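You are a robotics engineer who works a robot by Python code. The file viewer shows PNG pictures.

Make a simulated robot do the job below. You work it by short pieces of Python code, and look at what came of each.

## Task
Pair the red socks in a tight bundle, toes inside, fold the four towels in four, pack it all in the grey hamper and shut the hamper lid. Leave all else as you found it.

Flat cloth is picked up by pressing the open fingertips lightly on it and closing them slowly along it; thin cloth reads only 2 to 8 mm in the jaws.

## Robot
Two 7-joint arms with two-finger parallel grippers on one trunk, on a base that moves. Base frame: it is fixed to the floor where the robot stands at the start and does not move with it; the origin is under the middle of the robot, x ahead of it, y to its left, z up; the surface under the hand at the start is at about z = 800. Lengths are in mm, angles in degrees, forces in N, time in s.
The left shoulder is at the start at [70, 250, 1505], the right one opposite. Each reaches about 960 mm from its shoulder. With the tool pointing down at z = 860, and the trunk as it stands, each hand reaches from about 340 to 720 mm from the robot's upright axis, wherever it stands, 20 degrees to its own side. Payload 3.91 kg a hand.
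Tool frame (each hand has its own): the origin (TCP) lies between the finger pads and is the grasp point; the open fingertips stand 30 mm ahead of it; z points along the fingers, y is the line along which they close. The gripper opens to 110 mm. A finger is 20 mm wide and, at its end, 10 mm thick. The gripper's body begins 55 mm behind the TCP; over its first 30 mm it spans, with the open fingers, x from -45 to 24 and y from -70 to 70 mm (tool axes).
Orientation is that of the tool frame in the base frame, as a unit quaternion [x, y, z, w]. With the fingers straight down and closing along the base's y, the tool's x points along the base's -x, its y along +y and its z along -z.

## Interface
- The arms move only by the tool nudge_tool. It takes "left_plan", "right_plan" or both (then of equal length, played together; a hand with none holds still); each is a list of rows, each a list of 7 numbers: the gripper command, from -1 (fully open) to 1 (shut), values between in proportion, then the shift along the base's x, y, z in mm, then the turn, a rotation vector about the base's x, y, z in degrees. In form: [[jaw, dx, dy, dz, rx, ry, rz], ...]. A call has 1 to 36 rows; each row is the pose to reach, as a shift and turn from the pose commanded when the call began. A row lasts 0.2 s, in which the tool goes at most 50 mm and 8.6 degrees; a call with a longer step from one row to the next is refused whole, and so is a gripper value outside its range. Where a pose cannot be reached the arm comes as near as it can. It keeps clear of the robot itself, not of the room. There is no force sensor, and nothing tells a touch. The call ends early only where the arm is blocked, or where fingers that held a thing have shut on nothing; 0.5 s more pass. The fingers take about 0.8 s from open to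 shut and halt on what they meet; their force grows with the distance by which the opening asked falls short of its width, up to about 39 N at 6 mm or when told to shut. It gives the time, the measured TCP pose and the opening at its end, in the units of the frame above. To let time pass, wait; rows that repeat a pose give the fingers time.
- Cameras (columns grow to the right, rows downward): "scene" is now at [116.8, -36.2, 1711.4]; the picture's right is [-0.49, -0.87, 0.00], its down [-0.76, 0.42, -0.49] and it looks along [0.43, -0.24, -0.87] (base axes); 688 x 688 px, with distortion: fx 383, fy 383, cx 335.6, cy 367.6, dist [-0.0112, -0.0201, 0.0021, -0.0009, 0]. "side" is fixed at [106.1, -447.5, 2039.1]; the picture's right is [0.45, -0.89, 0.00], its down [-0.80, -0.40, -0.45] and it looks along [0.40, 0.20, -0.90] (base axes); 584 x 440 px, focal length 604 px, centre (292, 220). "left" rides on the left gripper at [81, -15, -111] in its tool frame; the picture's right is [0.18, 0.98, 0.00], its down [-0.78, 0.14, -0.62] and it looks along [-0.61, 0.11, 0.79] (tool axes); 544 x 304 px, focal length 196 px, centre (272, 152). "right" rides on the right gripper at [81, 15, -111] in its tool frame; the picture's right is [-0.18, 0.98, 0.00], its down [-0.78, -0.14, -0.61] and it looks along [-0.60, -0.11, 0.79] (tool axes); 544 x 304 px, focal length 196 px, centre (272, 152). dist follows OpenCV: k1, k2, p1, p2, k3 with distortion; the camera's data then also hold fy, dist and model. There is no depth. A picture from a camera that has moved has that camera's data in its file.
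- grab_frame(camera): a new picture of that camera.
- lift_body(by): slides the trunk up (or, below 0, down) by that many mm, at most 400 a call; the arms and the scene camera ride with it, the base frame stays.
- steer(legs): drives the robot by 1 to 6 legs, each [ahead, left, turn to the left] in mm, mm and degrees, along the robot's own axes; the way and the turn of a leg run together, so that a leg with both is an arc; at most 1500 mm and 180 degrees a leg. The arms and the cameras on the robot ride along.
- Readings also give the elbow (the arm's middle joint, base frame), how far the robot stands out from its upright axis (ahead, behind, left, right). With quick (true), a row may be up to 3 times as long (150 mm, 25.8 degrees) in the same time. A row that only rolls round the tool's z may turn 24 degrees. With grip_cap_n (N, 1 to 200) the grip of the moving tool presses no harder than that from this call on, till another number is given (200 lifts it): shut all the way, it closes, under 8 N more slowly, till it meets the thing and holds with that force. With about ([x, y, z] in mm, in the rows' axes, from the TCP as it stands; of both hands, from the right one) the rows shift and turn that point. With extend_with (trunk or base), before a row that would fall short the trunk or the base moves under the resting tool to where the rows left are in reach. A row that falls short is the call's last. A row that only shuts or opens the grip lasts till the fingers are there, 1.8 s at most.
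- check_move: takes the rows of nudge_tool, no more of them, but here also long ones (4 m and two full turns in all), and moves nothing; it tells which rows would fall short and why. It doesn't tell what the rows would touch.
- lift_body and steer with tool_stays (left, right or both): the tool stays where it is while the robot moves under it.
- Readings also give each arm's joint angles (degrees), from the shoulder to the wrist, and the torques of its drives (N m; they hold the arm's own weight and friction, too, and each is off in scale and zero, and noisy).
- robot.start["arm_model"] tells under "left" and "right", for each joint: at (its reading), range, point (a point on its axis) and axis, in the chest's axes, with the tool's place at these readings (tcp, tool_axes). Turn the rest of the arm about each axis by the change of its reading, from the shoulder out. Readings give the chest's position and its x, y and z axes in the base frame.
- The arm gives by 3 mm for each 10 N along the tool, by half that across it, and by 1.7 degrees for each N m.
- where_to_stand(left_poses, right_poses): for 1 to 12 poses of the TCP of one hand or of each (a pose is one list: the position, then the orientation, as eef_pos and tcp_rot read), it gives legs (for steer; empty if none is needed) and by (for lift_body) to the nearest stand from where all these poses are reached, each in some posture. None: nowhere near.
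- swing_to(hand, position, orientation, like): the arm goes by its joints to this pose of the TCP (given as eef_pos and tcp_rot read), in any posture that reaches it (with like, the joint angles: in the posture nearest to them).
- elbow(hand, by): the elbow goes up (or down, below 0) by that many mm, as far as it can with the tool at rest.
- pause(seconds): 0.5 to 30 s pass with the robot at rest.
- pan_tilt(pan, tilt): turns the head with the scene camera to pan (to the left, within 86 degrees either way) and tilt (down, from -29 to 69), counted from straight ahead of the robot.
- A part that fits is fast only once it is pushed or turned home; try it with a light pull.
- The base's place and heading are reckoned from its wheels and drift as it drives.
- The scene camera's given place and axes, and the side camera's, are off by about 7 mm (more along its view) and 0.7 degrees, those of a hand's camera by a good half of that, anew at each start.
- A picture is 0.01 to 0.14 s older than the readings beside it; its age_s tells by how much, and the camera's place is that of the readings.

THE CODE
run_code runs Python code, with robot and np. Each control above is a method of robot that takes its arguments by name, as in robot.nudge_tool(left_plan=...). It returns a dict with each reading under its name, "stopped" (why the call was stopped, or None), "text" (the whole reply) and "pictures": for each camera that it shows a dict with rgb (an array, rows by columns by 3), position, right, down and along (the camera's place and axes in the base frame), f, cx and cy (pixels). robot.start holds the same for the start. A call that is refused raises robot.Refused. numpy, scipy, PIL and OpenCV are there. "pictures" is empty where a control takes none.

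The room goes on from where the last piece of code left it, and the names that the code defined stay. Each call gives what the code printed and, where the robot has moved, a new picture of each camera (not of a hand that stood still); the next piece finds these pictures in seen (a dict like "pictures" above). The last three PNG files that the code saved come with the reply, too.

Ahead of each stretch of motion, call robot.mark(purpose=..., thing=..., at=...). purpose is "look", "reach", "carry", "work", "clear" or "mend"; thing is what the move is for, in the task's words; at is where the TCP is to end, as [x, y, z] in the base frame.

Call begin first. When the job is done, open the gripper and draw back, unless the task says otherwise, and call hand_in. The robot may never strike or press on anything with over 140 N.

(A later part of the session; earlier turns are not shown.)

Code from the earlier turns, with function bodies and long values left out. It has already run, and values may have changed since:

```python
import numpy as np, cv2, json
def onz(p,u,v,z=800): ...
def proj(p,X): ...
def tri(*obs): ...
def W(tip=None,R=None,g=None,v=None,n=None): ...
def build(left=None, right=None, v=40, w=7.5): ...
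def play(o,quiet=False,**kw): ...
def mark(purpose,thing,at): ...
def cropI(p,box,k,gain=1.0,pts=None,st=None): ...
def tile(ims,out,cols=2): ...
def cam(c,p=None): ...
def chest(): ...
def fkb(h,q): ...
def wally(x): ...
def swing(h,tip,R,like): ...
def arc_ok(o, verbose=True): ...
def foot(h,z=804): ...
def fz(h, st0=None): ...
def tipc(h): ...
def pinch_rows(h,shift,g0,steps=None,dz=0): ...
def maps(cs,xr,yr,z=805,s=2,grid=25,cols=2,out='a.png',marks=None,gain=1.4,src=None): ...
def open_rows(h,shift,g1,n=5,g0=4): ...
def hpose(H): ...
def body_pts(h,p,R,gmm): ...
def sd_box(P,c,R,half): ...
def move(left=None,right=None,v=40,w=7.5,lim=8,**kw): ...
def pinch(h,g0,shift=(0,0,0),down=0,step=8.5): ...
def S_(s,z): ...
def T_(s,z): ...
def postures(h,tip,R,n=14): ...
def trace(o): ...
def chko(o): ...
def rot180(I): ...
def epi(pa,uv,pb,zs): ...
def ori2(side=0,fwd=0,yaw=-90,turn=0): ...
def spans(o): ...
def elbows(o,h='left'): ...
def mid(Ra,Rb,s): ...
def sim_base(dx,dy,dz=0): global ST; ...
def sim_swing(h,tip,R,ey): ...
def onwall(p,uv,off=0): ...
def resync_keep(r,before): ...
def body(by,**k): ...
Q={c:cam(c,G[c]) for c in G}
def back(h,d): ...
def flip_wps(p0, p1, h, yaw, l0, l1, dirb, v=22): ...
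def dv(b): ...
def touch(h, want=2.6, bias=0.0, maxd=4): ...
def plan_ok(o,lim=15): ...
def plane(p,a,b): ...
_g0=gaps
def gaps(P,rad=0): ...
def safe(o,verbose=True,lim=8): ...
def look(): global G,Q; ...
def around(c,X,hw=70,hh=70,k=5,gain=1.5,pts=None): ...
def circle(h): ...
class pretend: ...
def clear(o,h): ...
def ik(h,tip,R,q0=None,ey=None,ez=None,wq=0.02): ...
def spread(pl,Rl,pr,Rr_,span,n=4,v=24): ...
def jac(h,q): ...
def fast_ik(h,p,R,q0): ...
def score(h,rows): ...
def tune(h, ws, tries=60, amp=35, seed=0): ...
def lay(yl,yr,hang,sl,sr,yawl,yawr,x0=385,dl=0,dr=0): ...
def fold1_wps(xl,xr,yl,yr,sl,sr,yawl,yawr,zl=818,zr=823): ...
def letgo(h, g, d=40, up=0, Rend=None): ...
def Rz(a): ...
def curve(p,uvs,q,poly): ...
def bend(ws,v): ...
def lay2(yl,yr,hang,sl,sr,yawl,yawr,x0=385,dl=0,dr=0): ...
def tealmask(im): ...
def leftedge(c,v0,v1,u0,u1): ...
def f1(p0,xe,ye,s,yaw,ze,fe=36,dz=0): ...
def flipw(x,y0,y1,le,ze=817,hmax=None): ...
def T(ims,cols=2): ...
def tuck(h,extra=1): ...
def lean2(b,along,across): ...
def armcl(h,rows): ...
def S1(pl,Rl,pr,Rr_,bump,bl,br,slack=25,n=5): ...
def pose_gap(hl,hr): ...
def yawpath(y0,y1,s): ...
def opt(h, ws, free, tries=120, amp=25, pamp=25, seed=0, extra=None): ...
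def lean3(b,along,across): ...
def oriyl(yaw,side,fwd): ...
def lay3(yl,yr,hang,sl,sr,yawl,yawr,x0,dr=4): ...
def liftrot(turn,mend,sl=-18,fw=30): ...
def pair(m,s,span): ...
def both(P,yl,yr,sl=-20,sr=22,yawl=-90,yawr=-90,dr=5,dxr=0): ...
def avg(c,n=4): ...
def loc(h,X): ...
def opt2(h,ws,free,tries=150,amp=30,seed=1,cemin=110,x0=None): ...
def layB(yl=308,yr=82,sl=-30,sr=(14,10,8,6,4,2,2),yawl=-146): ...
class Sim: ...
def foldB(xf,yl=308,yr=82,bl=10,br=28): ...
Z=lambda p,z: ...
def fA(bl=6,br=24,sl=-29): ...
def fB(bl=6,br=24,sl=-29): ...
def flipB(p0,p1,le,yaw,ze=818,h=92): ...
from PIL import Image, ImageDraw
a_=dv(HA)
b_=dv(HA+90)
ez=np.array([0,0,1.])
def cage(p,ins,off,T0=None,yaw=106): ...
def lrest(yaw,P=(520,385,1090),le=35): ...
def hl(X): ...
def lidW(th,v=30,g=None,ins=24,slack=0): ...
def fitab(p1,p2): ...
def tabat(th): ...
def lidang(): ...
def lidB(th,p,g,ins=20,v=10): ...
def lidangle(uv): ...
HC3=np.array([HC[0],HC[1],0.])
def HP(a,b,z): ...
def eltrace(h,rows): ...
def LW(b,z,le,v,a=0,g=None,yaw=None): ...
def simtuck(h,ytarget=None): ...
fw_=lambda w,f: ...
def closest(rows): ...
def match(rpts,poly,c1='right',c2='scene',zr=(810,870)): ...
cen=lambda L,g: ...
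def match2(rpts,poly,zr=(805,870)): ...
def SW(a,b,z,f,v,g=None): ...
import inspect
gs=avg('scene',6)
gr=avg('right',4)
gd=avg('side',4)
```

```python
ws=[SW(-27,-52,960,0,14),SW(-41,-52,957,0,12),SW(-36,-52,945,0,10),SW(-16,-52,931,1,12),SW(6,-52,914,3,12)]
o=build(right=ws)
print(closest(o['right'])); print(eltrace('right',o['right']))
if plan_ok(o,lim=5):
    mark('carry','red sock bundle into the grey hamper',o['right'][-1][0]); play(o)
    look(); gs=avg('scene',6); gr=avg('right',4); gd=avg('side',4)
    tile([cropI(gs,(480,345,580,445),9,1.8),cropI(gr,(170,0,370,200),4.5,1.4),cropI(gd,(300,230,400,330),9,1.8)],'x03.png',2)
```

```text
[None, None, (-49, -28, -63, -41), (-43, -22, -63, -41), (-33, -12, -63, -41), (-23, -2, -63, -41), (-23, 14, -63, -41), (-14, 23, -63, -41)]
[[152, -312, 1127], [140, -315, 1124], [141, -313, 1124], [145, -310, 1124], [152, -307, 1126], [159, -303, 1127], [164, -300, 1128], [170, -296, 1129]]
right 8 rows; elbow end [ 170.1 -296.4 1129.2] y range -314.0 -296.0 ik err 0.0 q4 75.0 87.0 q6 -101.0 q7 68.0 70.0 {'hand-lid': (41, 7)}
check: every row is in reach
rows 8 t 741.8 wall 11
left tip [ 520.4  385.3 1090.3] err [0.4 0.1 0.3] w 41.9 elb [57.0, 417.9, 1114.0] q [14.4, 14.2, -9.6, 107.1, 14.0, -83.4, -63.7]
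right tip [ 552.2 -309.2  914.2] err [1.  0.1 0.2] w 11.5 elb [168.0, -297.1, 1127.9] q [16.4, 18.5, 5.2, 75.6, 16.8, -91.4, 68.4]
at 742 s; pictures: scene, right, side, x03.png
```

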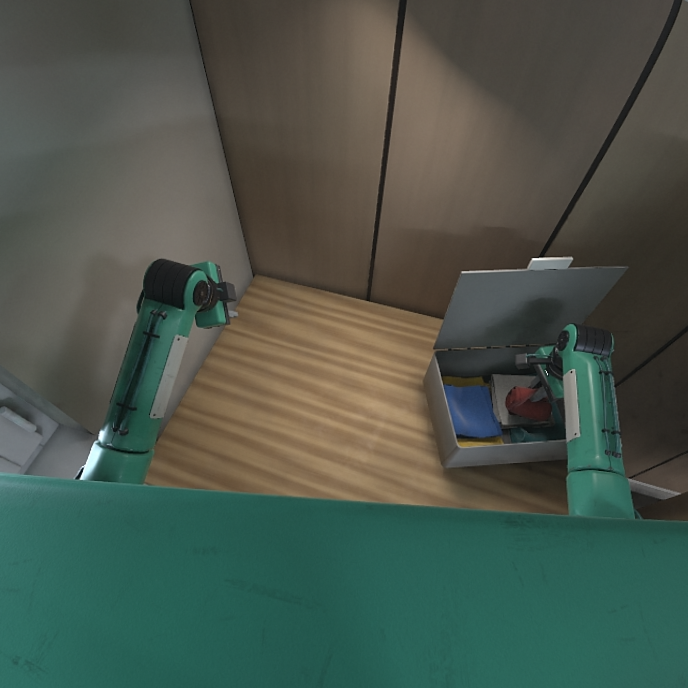

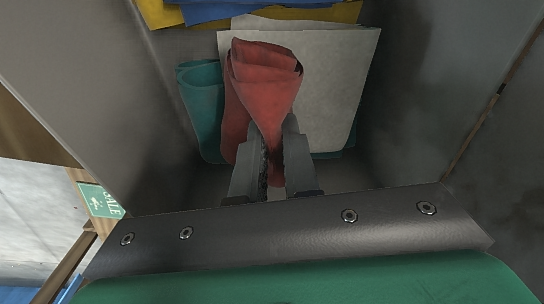

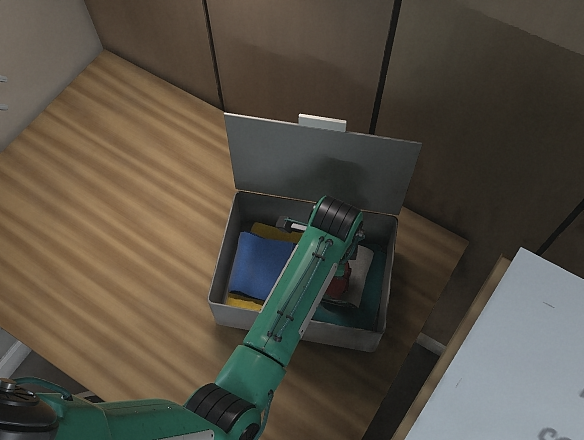

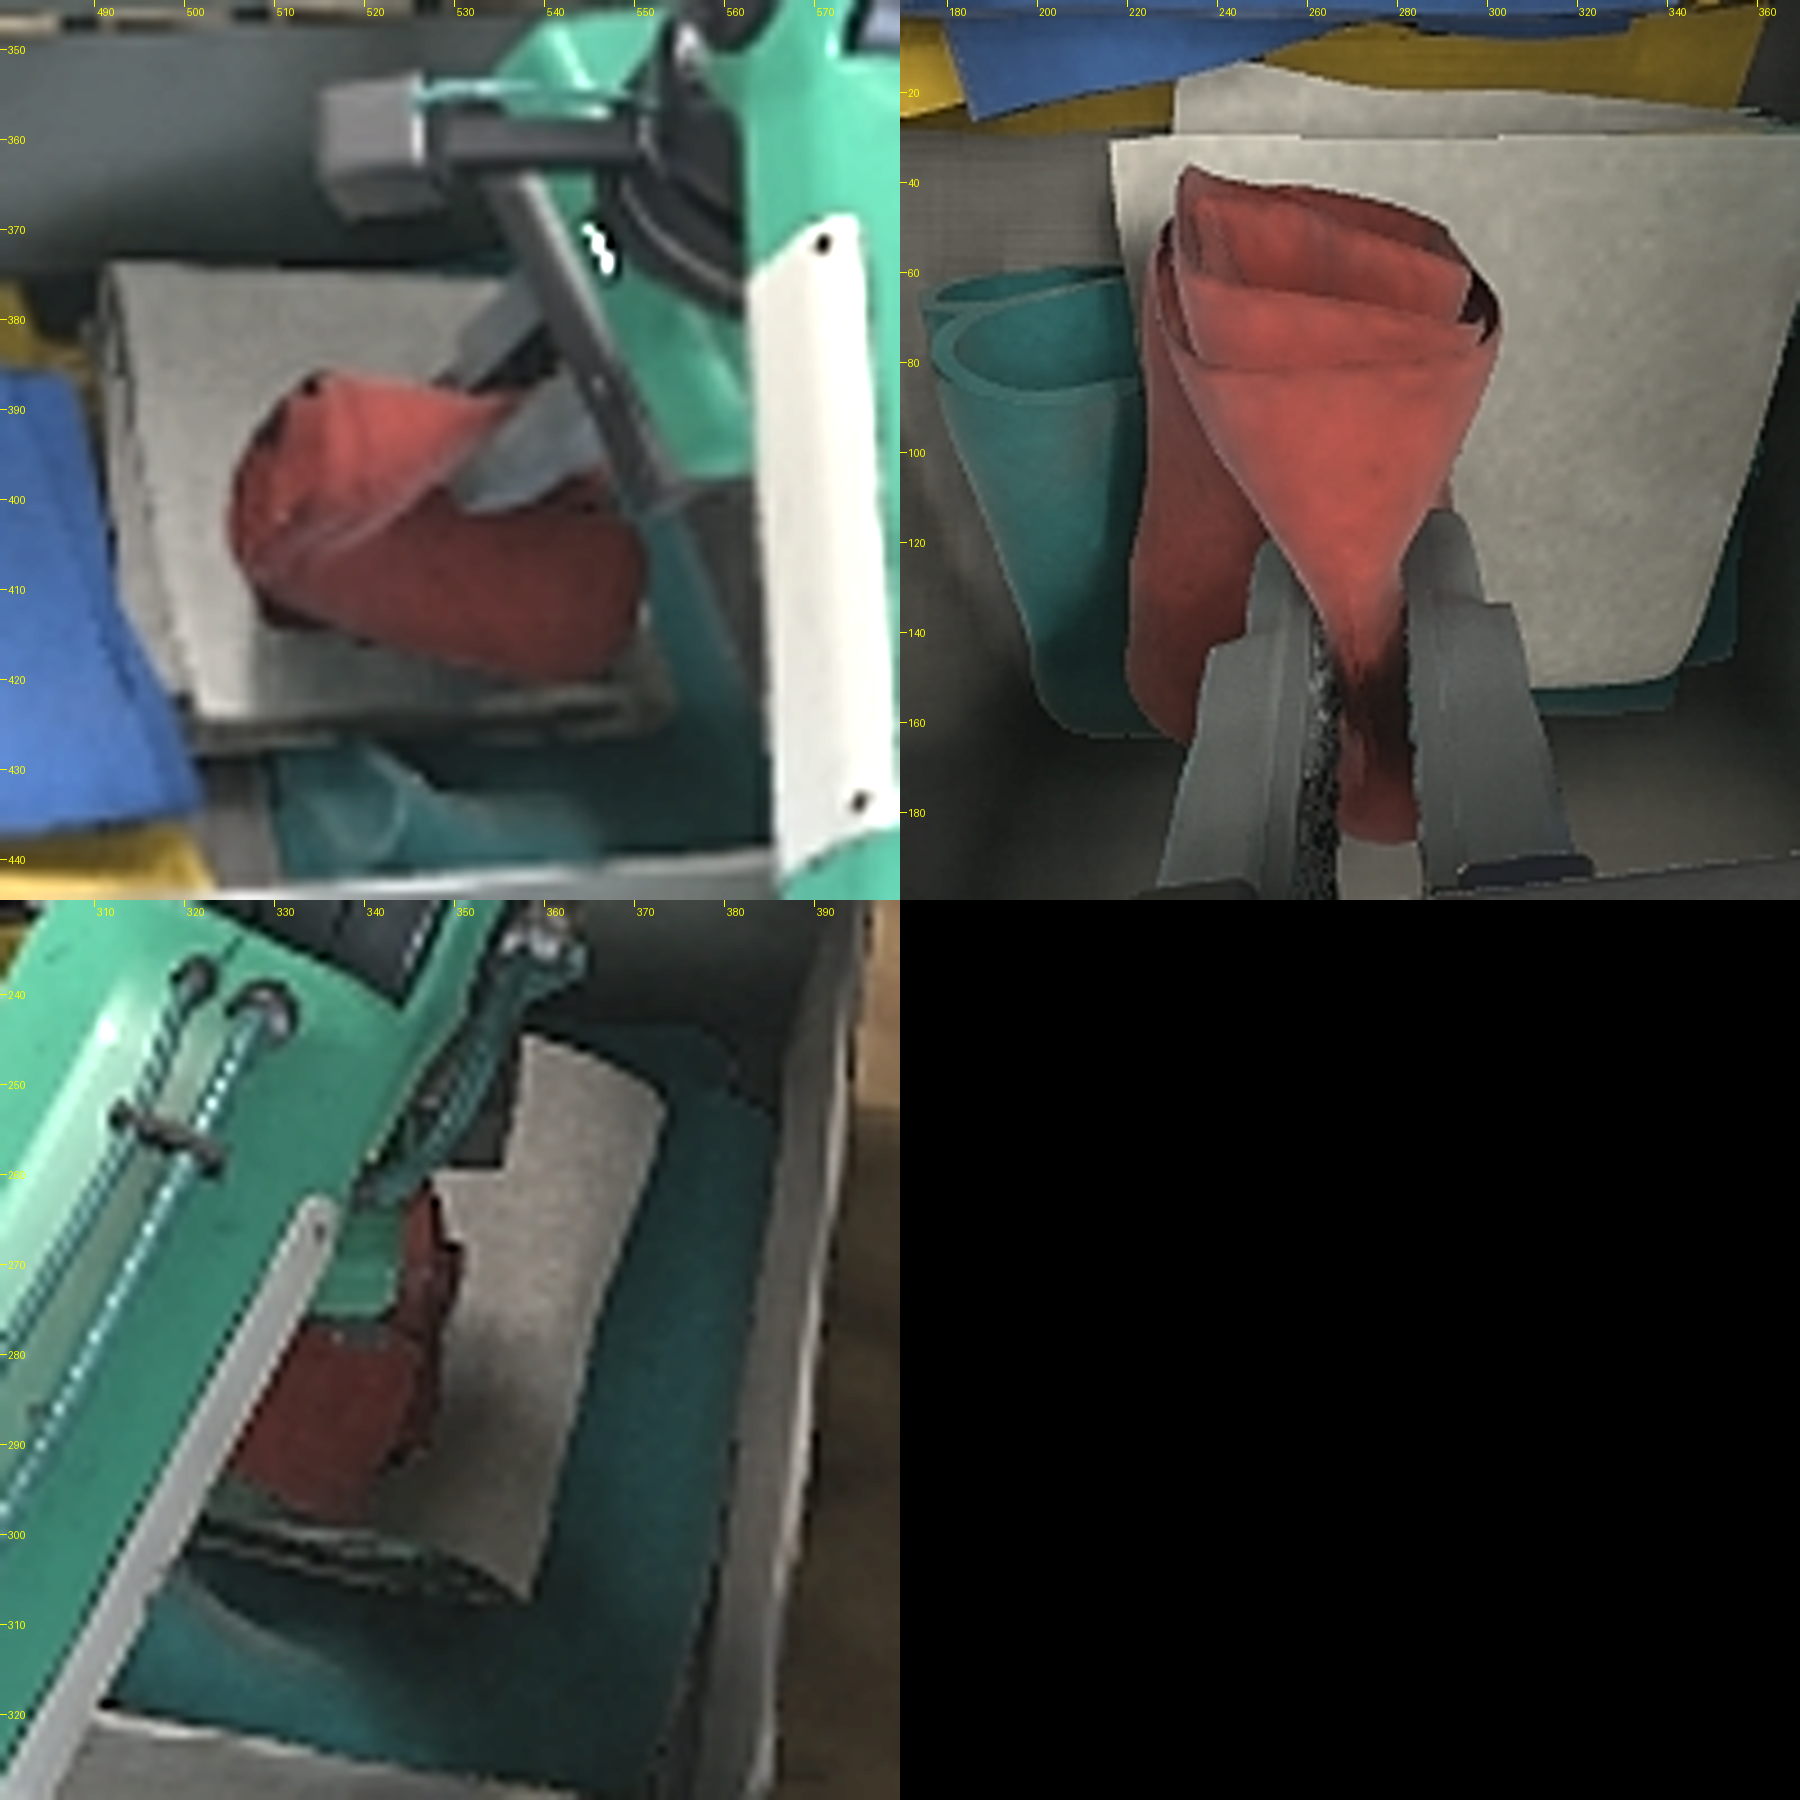

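```python
ws=[SW(22,-52,897,6,10),SW(31,-52,880,8,9)]
o=build(right=ws)
print(closest(o['right'])); print(eltrace('right',o['right']))
if plan_ok(o,lim=5):
    mark('carry','red sock bundle into the grey hamper',o['right'][-1][0]); play(o)
    look(); gs=avg('scene',6); gr=avg('right',4); gd=avg('side',4)
    tile([cropI(gs,(475,345,575,445),9,1.8),cropI(gr,(170,0,370,200),4.5,1.4),cropI(gd,(300,230,400,330),9,1.8)],'x04.png',2)
```

```text
[(-8, 29, -63, -41), (-2, 35, -63, -41), (-5, 39, -64, -41), (-2, 43, -64, -40), (-62, 45, -102, -34)]
[[172, -293, 1129], [174, -291, 1129], [175, -289, 1129], [177, -287, 1129], [177, -285, 1129]]
right 5 rows; elbow end [ 177.6 -285.2 1129. ] y range -293.0 -285.0 ik err 0.0 q4 68.0 73.0 q6 -89.0 q7 67.0 68.0 {'hand-hamper': (35, 4), 'hand-lid': (21, 4)}
check: every row is in reach
rows 5 t 743.3 wall 9
left tip [ 520.   385.3 1090.5] err [0.  0.1 0.5] w 41.9 elb [57.0, 417.9, 1114.0] q [14.4, 14.2, -9.6, 107.1, 14.0, -83.4, -63.7]
right tip [ 575.8 -301.9  880.5] err [0.5 0.5 0.5] w 11.5 elb [174.0, -286.0, 1128.0] q [17.5, 17.0, 5.5, 69.1, 17.0, -81.1, 66.5]
at 743 s; pictures: scene, right, side, x04.png
```

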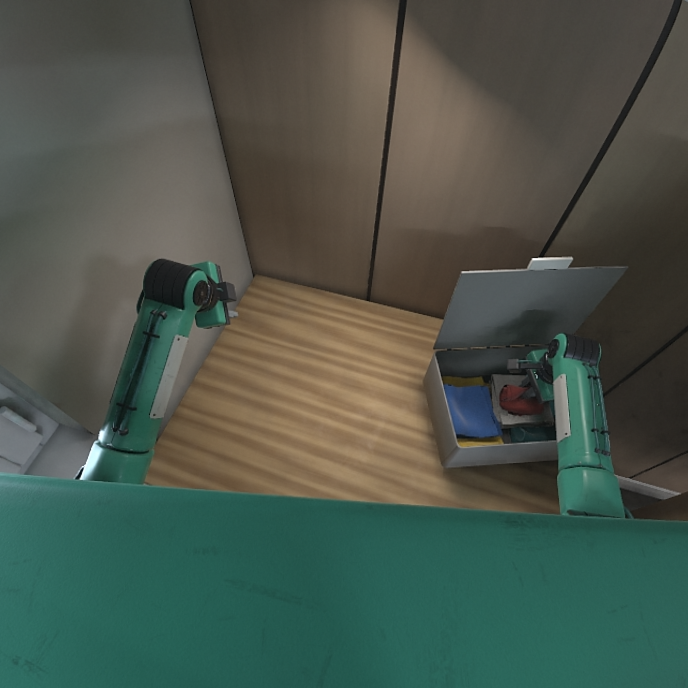

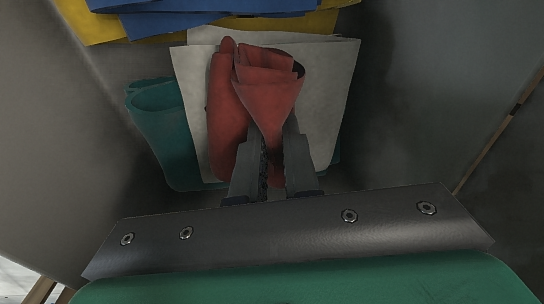

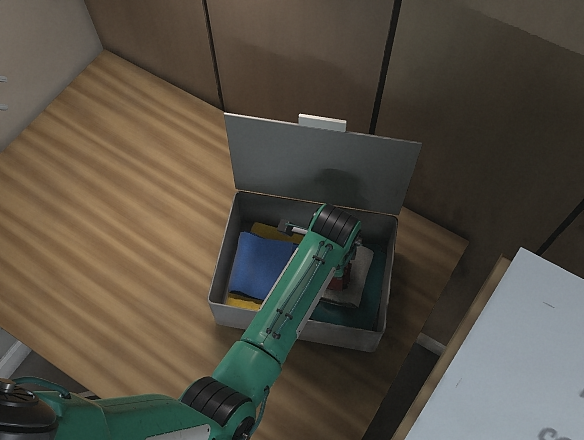

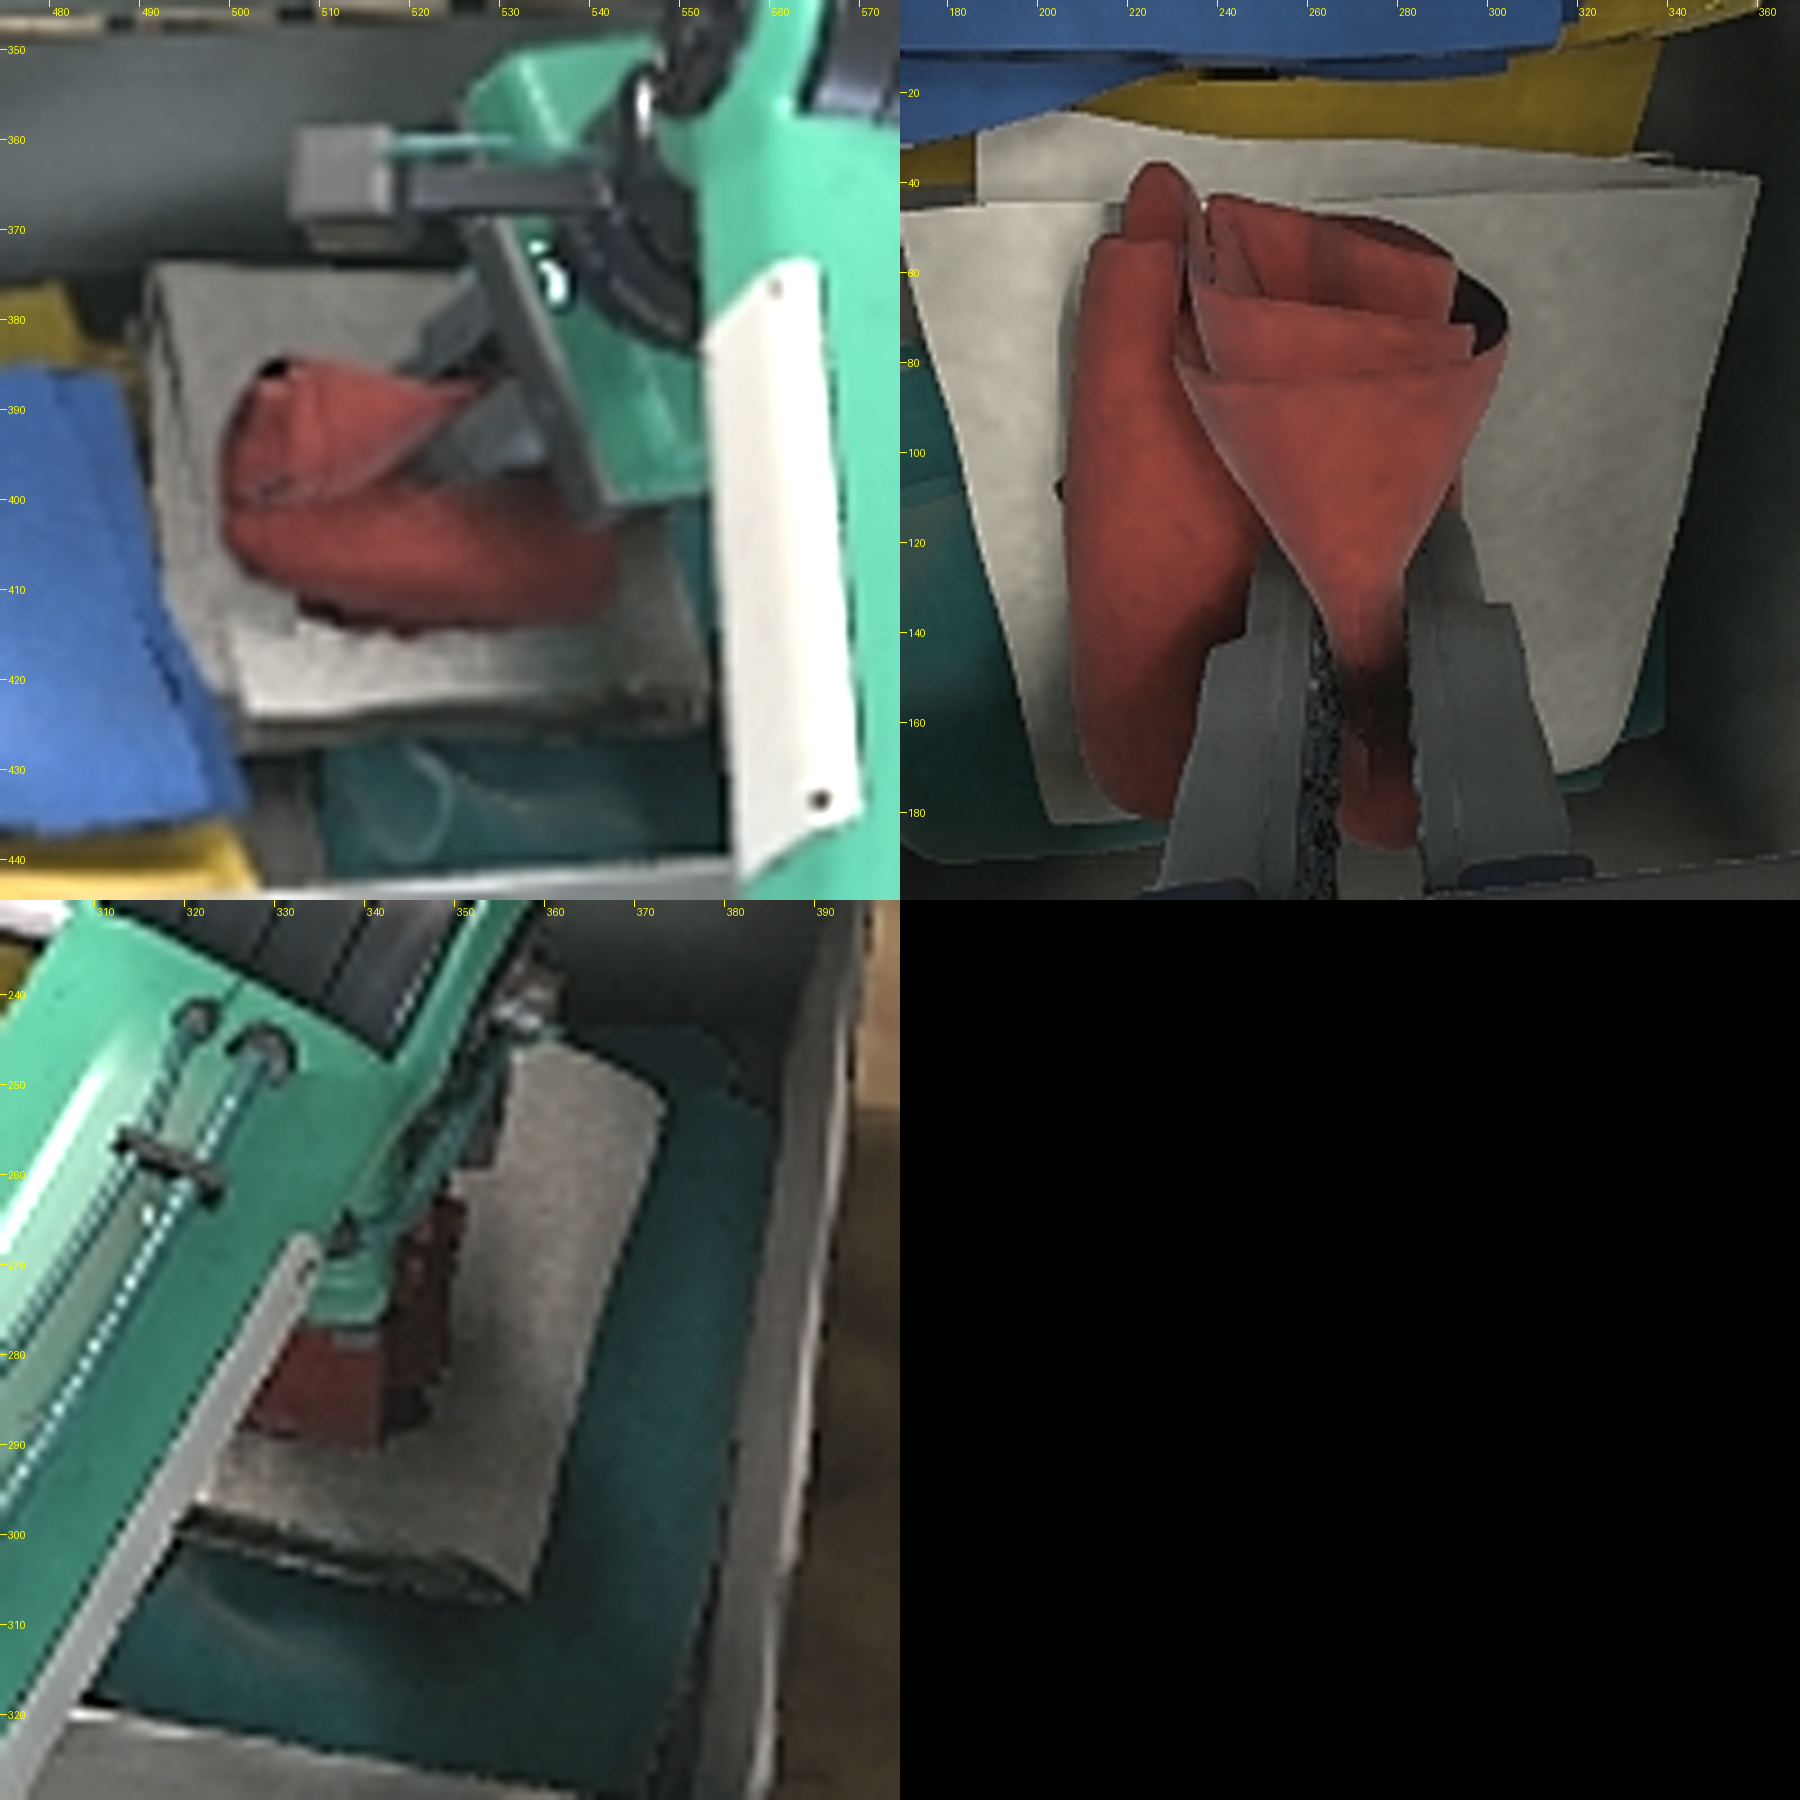

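```python
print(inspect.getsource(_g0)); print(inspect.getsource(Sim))
for th in(96,90,75,60,45,30,15,0): print(th,hl(tabat(th)))
def lidW2(th,yaw,v=30,g=None,ins=24,slack=0,p=None):
    p=p if p is not None else 40+20*th/90; g=g or float(np.interp(th,[0,35,120],[44,30,30]))
    off=g/2-3-ins*max(0,np.tan(np.radians(th-p)))-slack
    t,R=cage(p,ins,off,tabat(th),yaw); return W(t,R,g=g,v=v)
for yaw in(-74,106):
  for p96 in(61,50,40):
    ws=[SW(45,-52,875,14,8,46),SW(35,-52,960,16,30),SW(10,-40,1080,30,45)]
    t,R=cage(p96,-40,0,tabat(96),yaw); ws+=[W(t+[0,0,10],R,g=50)]
    t,R=cage(p96,22,0,tabat(96),yaw); ws+=[W(t,R,g=50)]
    ws+=[lidW2(th,yaw,p=40+(p96-40)*th/96) for th in(85,70,55,40,25,10,0)]
    try:
        o=build(right=ws); r=armcl('right',o['right']); E=np.array(eltrace('right',o['right']))
        print(yaw,p96,len(o['right']),r,'ely',E[:,1].min(),E[:,1].max())
    except Exception as e: print(yaw,p96,e)
```

```text
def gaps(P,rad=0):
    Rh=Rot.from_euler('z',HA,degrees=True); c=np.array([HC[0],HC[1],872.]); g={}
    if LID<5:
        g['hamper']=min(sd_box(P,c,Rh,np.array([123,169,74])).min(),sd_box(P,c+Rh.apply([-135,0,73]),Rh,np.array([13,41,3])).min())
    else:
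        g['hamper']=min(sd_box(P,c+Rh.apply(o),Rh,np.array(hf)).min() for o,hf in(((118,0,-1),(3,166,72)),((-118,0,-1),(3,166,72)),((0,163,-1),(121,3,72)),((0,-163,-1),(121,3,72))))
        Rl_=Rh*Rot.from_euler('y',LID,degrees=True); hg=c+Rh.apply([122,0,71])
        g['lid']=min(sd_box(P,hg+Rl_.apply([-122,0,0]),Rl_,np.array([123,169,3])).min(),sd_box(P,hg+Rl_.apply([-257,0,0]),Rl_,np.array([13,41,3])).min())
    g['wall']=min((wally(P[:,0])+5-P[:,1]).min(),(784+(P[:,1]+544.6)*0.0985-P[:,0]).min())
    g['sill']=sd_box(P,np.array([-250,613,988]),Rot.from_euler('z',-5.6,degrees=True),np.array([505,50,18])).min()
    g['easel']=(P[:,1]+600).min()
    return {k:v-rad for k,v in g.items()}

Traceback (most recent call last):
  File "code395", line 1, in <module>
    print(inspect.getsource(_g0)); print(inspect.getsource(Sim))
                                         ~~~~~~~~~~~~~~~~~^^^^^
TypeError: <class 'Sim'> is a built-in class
at 743 s; pictures: none, as the robot has not moved
```

```python
for th in(96,90,75,60,45,30,15,0): print(th,hl(tabat(th)))
def lidW2(th,yaw,v=30,g=None,ins=24,slack=0,p=None):
    p=p if p is not None else 40+20*th/90; g=g or float(np.interp(th,[0,35,120],[44,30,30]))
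    off=g/2-3-ins*max(0,np.tan(np.radians(th-p)))-slack
    t,R=cage(p,ins,off,tabat(th),yaw); return W(t,R,g=g,v=v)
for yaw in(-74,106):
  for p96 in(61,50,40):
    ws=[SW(45,-52,875,14,8,46),SW(35,-52,960,16,30),SW(10,-40,1080,30,45)]
    t,R=cage(p96,-40,0,tabat(96),yaw); ws+=[W(t+[0,0,10],R,g=50)]
    t,R=cage(p96,22,0,tabat(96),yaw); ws+=[W(t,R,g=50)]
    ws+=[lidW2(th,yaw,p=40+(p96-40)*th/96) for th in(85,70,55,40,25,10,0)]
    try:
        o=build(right=ws); r=armcl('right',o['right']); E=np.array(eltrace('right',o['right']))
        print(yaw,p96,len(o['right']),r,'ely',E[:,1].min(),E[:,1].max())
    except Exception as e: print(yaw,p96,e)
print([ (j['range']) for j in robot.start['arm_model']['right']['joints']] if 'joints' in robot.start['arm_model']['right'] else robot.start['arm_model']['right'])
```

```text
96 [ 142.5    0.  1204.8]
90 [ 115.     0.  1206.5]
75 [  46.7    0.  1198. ]
60 [ -17.     0.  1172.2]
45 [ -71.9   -0.  1130.7]
30 [-114.2    0.  1076.5]
15 [-141.    -0.  1013.1]
0 [-150.5    0.   945. ]
-74 61 29 {'cl': -1, 'ce': 86, 'err': np.float64(0.5), 'jm': np.float64(9.1), 'q6': 42, 'tot': 480, 'sw': 34, 'el': array([-111., -293., 1125.]), 'q': array([-25.,  12.,  19., 108.,  44., -42.,  55.])} ely -333 -282
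-74 50 29 {'cl': 4, 'ce': 135, 'err': np.float64(0.7), 'jm': np.float64(9.1), 'q6': 48, 'tot': 420, 'sw': 23, 'el': array([-102., -241., 1110.]), 'q': array([-22.,   4.,  26., 108.,  45., -48.,  47.])} ely -304 -241
-74 40 29 {'cl': 4, 'ce': 135, 'err': np.float64(1.1), 'jm': np.float64(9.0), 'q6': 48, 'tot': 384, 'sw': 23, 'el': array([-102., -242., 1110.]), 'q': array([-22.,   4.,  26., 108.,  45., -48.,  47.])} ely -303 -242
106 61 47 {'cl': -97, 'ce': -122, 'err': np.float64(1.4), 'jm': np.float64(9.6), 'q6': 21, 'tot': 760, 'sw': 81, 'el': array([ -47., -492., 1239.]), 'q': array([-29.,  48.,  -9., 108.,   9., -21., -55.])} ely -555 -282
106 50 47 {'cl': -103, 'ce': -128, 'err': np.float64(1.3), 'jm': np.float64(9.6), 'q6': 21, 'tot': 745, 'sw': 84, 'el': array([ -37., -502., 1248.]), 'q': array([-28.,  50., -12., 108.,   3., -21., -47.])} ely -561 -282
106 40 47 {'cl': -109, 'ce': -134, 'err': np.float64(1.4), 'jm': np.float64(9.2), 'q6': 21, 'tot': 740, 'sw': 89, 'el': array([ -19., -516., 1264.]), 'q': array([-27.,  54., -17., 108.,  -5., -21., -35.])} ely -567 -282
{'at': [-12.12, 23.84, 6.28, 128.96, 27.52, -115.14, 11.34], 'range': [[-66.0, 170.0], [-23.0, 147.0], [-147.0, 147.0], [2.0, 144.0], [-164.0, 164.0], [-115.0, 115.0], [-172.0, 172.0]], 'point': [[65.2, -172.6, 0.7], [65.2, -248.2, 0.8], [42.5, -296.8, -106.5], [9.2, -412.3, -360.2], [123.0, -398.9, -324.5], [345.0, -354.4, -214.7], [345.7, -354.4, -269.7]], 'axis': [[0.0, -1.0, 0.0012], [-0.9784, 0.0002, 0.2068], [-0.1892, -0.4053, -0.8944], [-0.0239, -0.9087, 0.4168], [0.8823, 0.1769, 0.4362], [0.1961, -0.9806, 0.0011], [0.0126, 0.0014, -0.9999]], 'slides': [False, False, False, False, False, False, False], 'tcp': [347.4, -354.2, -404.7], 'tool_axes': [[-0.9999, 0.0005, -0.0126], [0.0005, 1.0, 0.0014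], [0.0126, 0.0014, -0.9999]]}
at 743 s; pictures: none, as the robot has not moved
```

```python
ws=[dict(SW(43,-52,877,15,8,44),n=3),SW(40,-52,900,16,14,48),SW(30,-50,950,18,28),SW(28,-44,1005,24,35,50)]
o=build(right=ws)
print(closest(o['right'])); print(eltrace('right',o['right']))
if plan_ok(o,lim=12):
    mark('clear','red sock bundle',o['right'][-1][0]); play(o)
    look(); gs=avg('scene',6); gr=avg('right',4); gd=avg('side',4)
    tile([cropI(gs,(470,345,570,445),9,1.8),cropI(gr,(120,0,340,200),4,1.4),cropI(gd,(290,230,390,330),9,1.8)],'x05.png',2)
```

```text
[(-58, 56, -102, -31), (-57, 66, -102, -31), (-57, 73, -102, -31), (-59, 75, -102, -31), (-21, 74, -65, -39), (-13, 70, -64, -39), (-2, 64, -63, -38), None, None]
[[176, -283, 1128], [173, -283, 1126], [167, -283, 1124], [162, -283, 1123], [157, -286, 1121], [150, -290, 1120], [142, -294, 1119], [133, -297, 1117], [126, -298, 1115]]
right 9 rows; elbow end [ 125.8 -297.8 1114.9] y range -298.0 -282.0 ik err 0.0 q4 68.0 94.0 q6 -84.0 q7 65.0 68.0 {'hand-hamper': (35, 0), 'hand-lid': (18, 1)}
check: every row is in reach
rows 9 t 745.6 wall 13
left tip [ 519.9  385.5 1090.4] err [-0.1  0.3  0.4] w 41.9 elb [57.2, 418.1, 1115.0] q [14.5, 14.2, -9.7, 107.0, 14.0, -83.4, -63.8]
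right tip [ 570.5 -294.8 1005.6] err [0.3 0.7 0.6] w 48.7 elb [122.9, -301.1, 1115.0] q [9.4, 17.9, 11.8, 95.0, 23.3, -84.6, 68.6]
at 746 s; pictures: scene, right, side, x05.png
```

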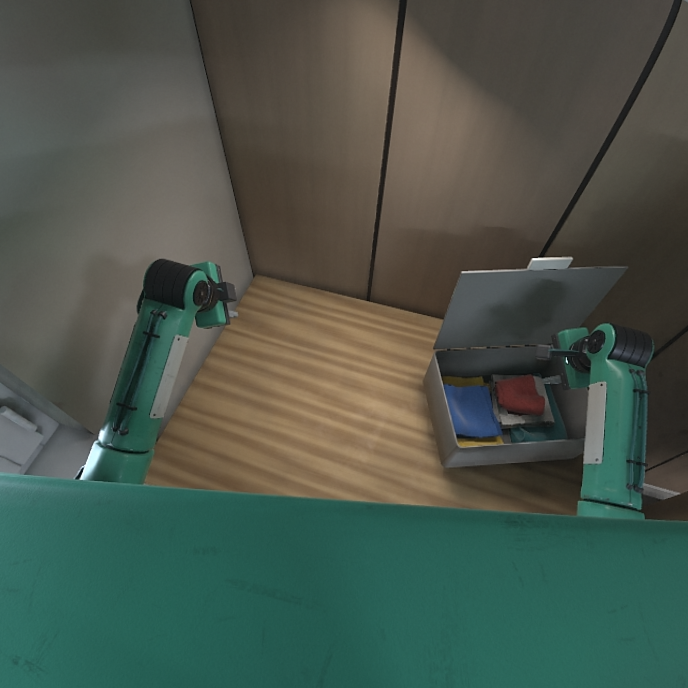

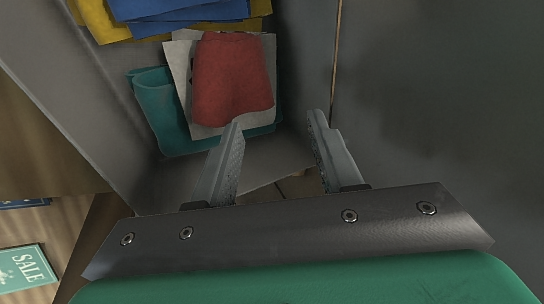

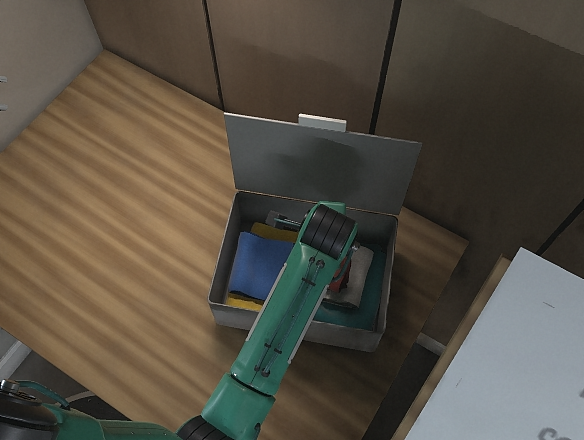

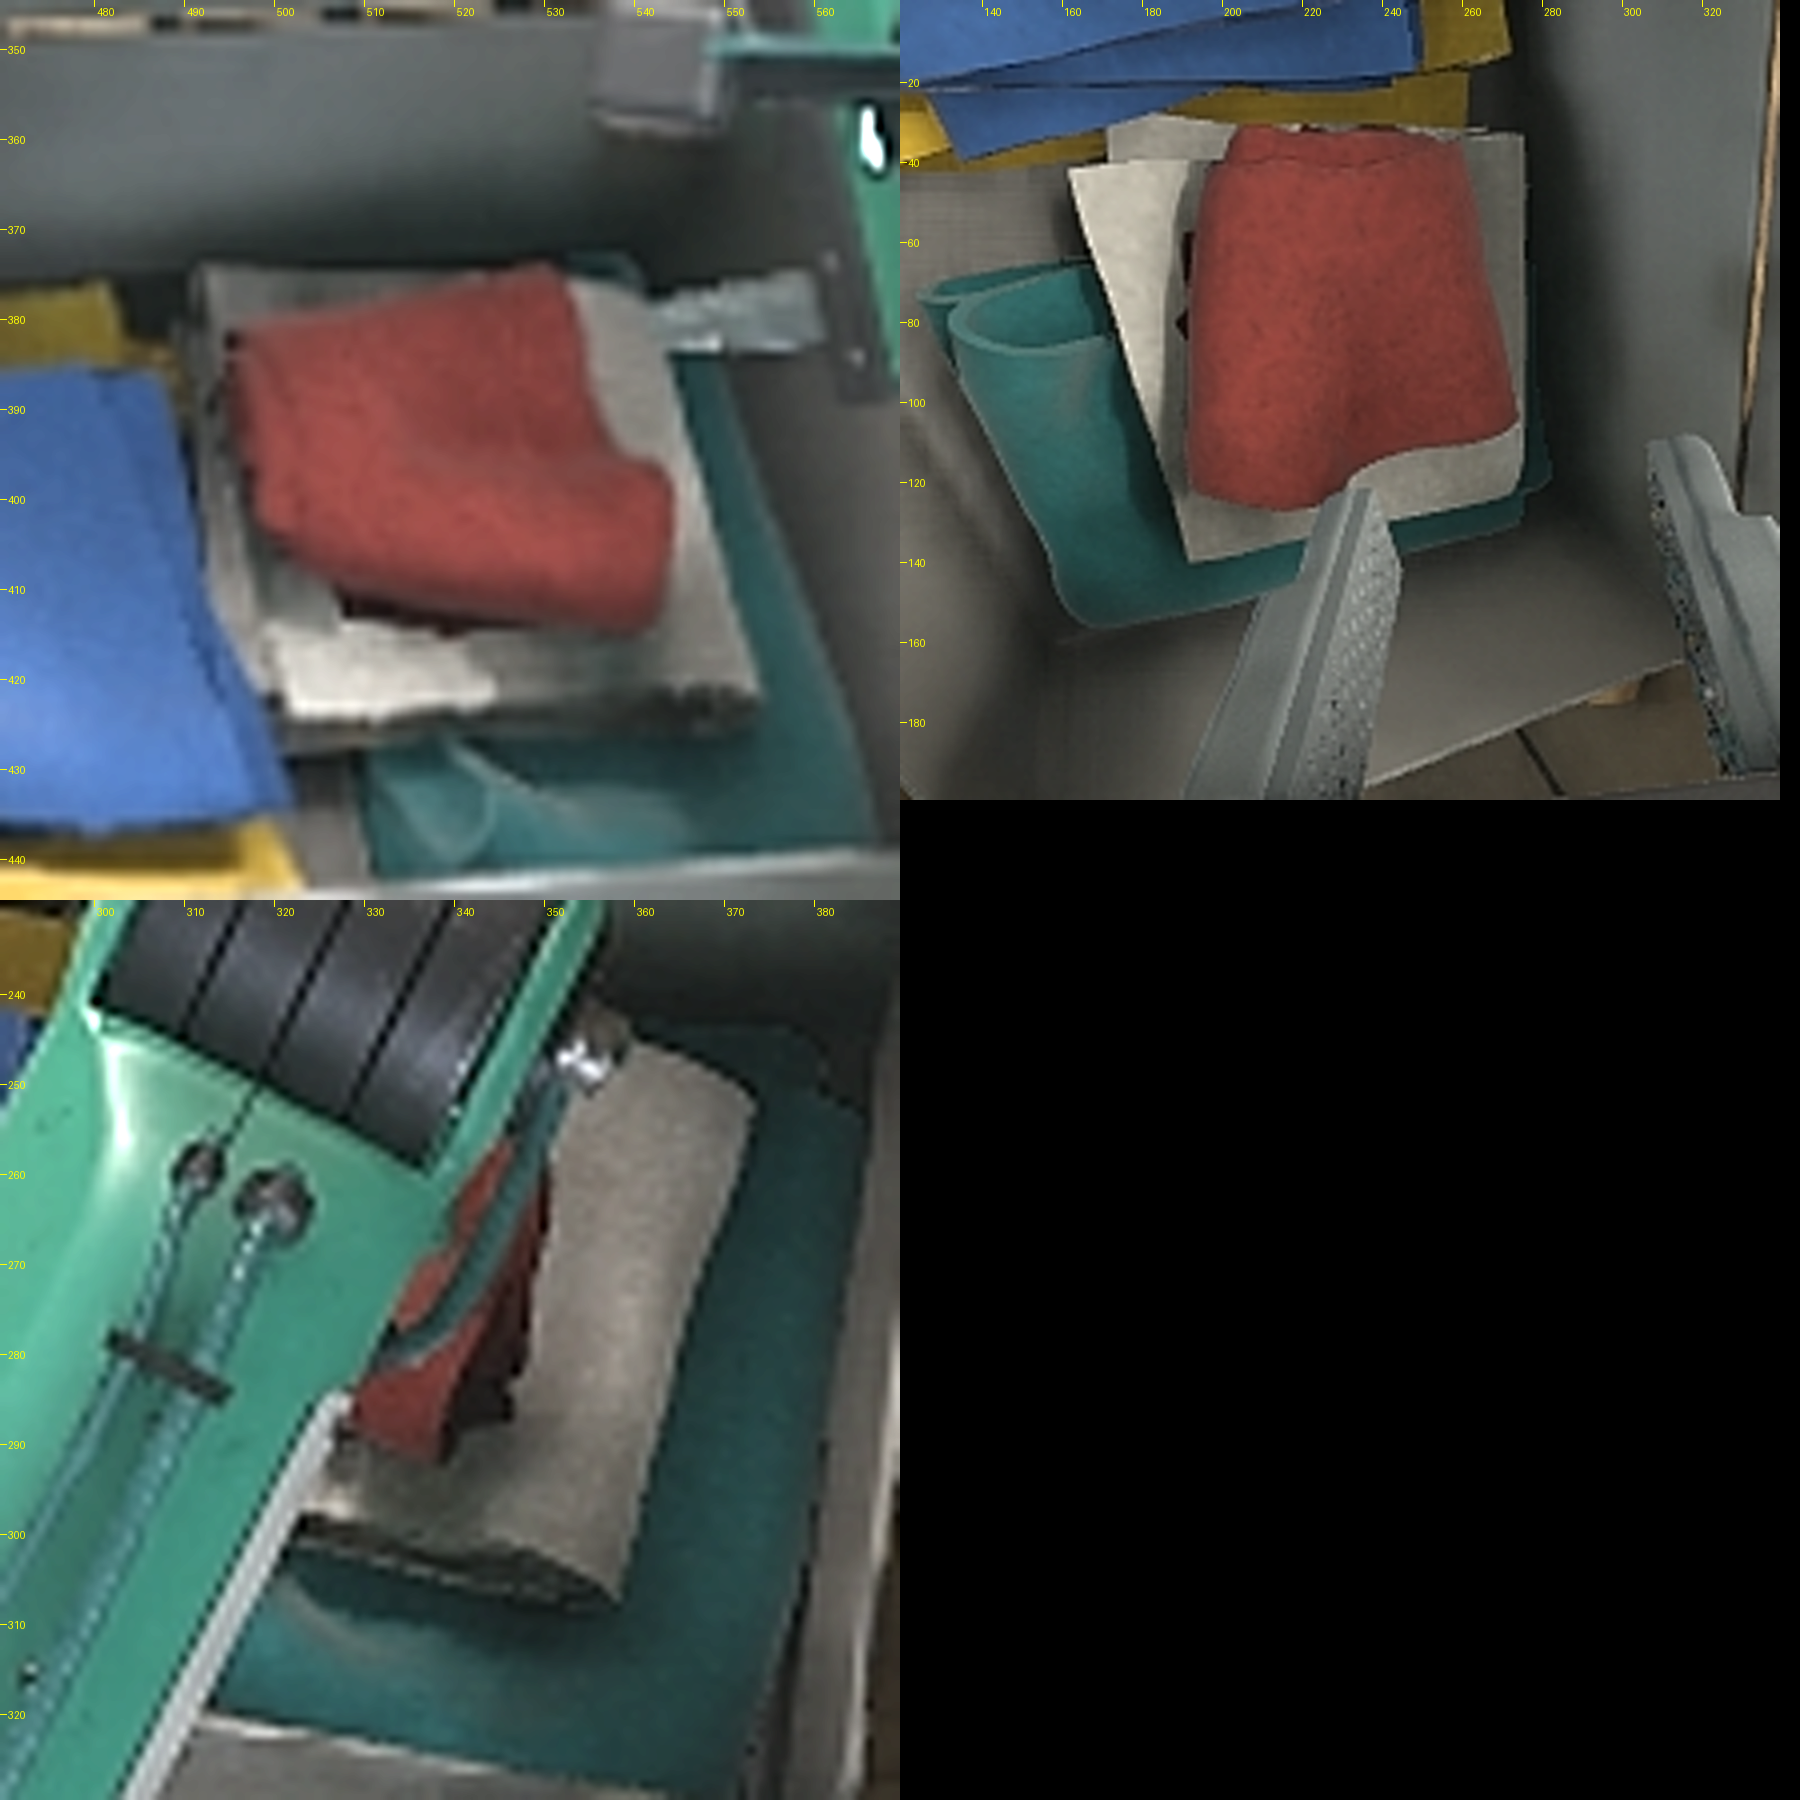

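```python
for nm,ps,pr in [('back-left',(496,382),(260,42)),('back-right',(531,375),(274,104)),('front-right',(543,411),(193,121)),('front-left',(499,403),(196,43)),('notch',(537,394),(237,115))]:
    X,e=tri((Q['scene'],*ps),(Q['right'],*pr)); print(nm,hl(X),e)
T96=tabat(96)
pts=[T96+41*b_,T96-41*b_]
tile([cropI(gs,(515,245,585,285),12,1.3,pts=proj(Q['scene'],np.array(pts))),cropI(gd,(288,103,358,143),12,1.3,pts=proj(Q['side'],np.array(pts)))],'x06.png',2)
```

```text
back-left [ 83.1 -11.6 838.7] [2.4, 2.4]
back-right [ 86.1 -97.  859.4] [2.8, 2.8]
front-right [-31.7 -72.5 891.8] [0.6, 0.6]
front-left [  4.4   7.9 864.9] [5.2, 5.2]
notch [ 27.3 -93.9 862.3] [0.4, 0.4]
at 746 s; pictures: x06.png
```

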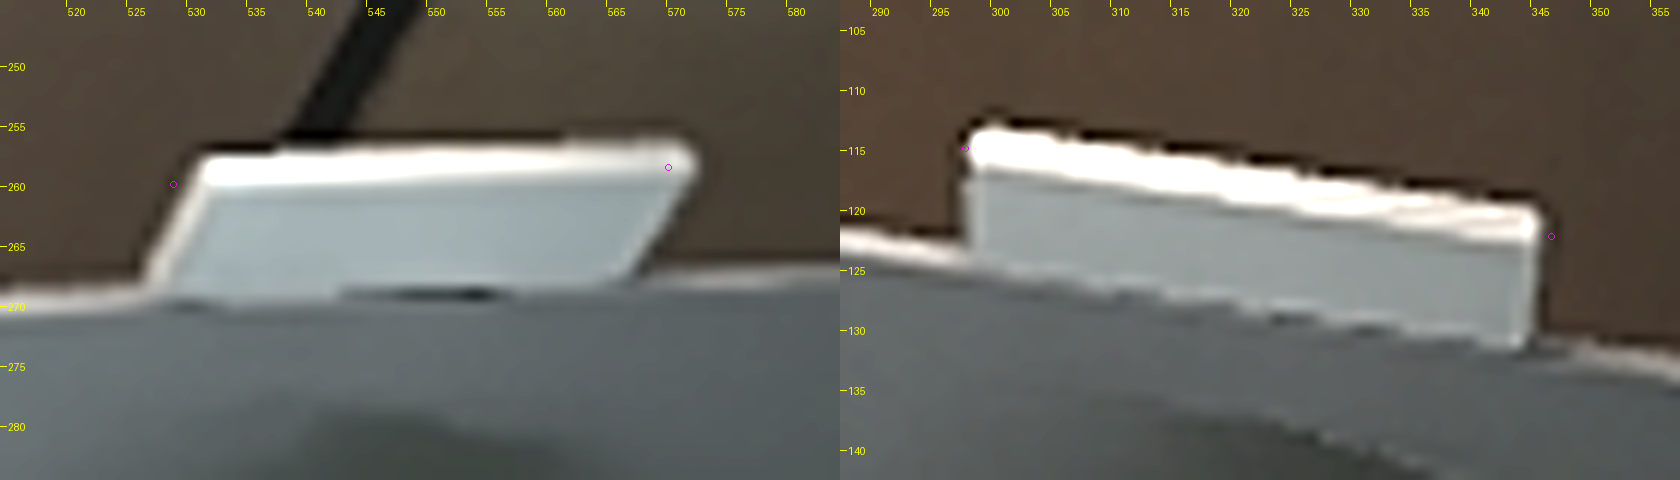

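```python
def redmask(g):
    im=g['rgb'].astype(float); return (im[...,0]>1.6*im[...,1])&(im[...,0]>1.6*im[...,2])&(im[...,0]>25)
# visual hull from scene and right cameras
A,B_,Zz=np.meshgrid(np.arange(-50,120,2.),np.arange(-140,40,2.),np.arange(852,915,2.),indexing='ij')
P=HC3[None]+A.reshape(-1,1)*a_+B_.reshape(-1,1)*b_+Zz.reshape(-1,1)*ez
ok=np.ones(len(P),bool)
for c,g in(('scene',gs),('right',gr)):
    uv=proj(Q[c],P).round().astype(int); m=redmask(g); uv[:,0]=uv[:,0].clip(0,m.shape[1]-1); uv[:,1]=uv[:,1].clip(0,m.shape[0]-1); ok&=m[uv[:,1],uv[:,0]]
ok=ok.reshape(A.shape)
for k in range(0,ok.shape[2],3):
    m=ok[:,:,k]
    if m.any(): print(Zz[0,0,k],'a',A[:,:,k][m].min(),A[:,:,k][m].max(),'b',B_[:,:,k][m].min(),B_[:,:,k][m].max(),'area',m.sum()*4)
import os
print(sorted(os.listdir('.'))[-60:])
```

```text
852.0 a -20.0 86.0 b -108.0 6.0 area 9412
858.0 a -22.0 84.0 b -106.0 8.0 area 9252
864.0 a -26.0 80.0 b -102.0 12.0 area 9124
870.0 a -28.0 76.0 b -98.0 14.0 area 8744
876.0 a -30.0 74.0 b -94.0 14.0 area 8276
882.0 a -30.0 70.0 b -92.0 14.0 area 7804
888.0 a -30.0 66.0 b -88.0 14.0 area 7220
894.0 a -30.0 64.0 b -84.0 16.0 area 6728
900.0 a -28.0 60.0 b -80.0 16.0 area 6228
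906.0 a -28.0 56.0 b -76.0 16.0 area 5668
912.0 a -28.0 54.0 b -72.0 16.0 area 5264
['p75.png', 'p76.png', 'p77.png', 'p78.png', 'p79.png', 'p8.png', 'p80.png', 'p81.png', 'p82.png', 'p83.png', 'p84.png', 'p85.png', 'p86.png', 'p87.png', 'p88.png', 'p89.png', 'p9.png', 'p90.png', 'p91.png', 'p92.png', 'p93.png', 'p94.png', 'p95.png', 'p96.png', 'p97.png', 'p98.png', 'p99.png', 'pics', 'printed.txt', 'r1.png', 's.png', 't1.png', 't2.png', 't3.png', 't4.png', 'w1.png', 'w10.png', 'w11.png', 'w12.png', 'w13.png', 'w14.png', 'w15.png', 'w16.png', 'w17.png', 'w18.png', 'w19.png', 'w2.png', 'w3.png', 'w4.png', 'w5.png', 'w6.png', 'w7.png', 'w8.png', 'w9.png', 'x01.png', 'x02.png', 'x03.png', 'x04.png', 'x05.png', 'x06.png']
at 746 s; pictures: none, as the robot has not moved
```

```python
S0=robot.start['pictures']
print(S0.keys())
g0=S0['side']; m=redmask(g0)
n,lab,stt,cen=cv2.connectedComponentsWithStats(m.astype(np.uint8))
from scipy.spatial.distance import pdist
for i in range(1,n):
    if stt[i,4]>150:
        vv,uu=np.nonzero(lab==i); X=np.array([onz(Q['side'],u,v,803) for u,v in zip(uu,vv)])
        print(stt[i],'span',pdist(X[::2]).max().round(),'centre',X.mean(0).round())
import glob
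fs=sorted(glob.glob('w1*.png'),key=os.path.getmtime); print(fs)
tile([Image.fromarray(g0['rgb']).resize((1168,880))]+[Image.open(f).convert('RGB').resize((1168,int(1168*Image.open(f).height/Image.open(f).width))) for f in['w15.png','w16.png','w17.png']],'x07.png',2)
```

```text
dict_keys(['scene', 'right', 'left', 'side'])
[  36  166  164   84 5843] span 403.0 centre [534. 206. 803.]
[   0  238  145   99 6524] span 377.0 centre [327. 193. 803.]
['w1.png', 'w10.png', 'w11.png', 'w12.png', 'w13.png', 'w14.png', 'w15.png', 'w16.png', 'w17.png', 'w18.png', 'w19.png']
at 746 s; pictures: none, as the robot has not moved
```

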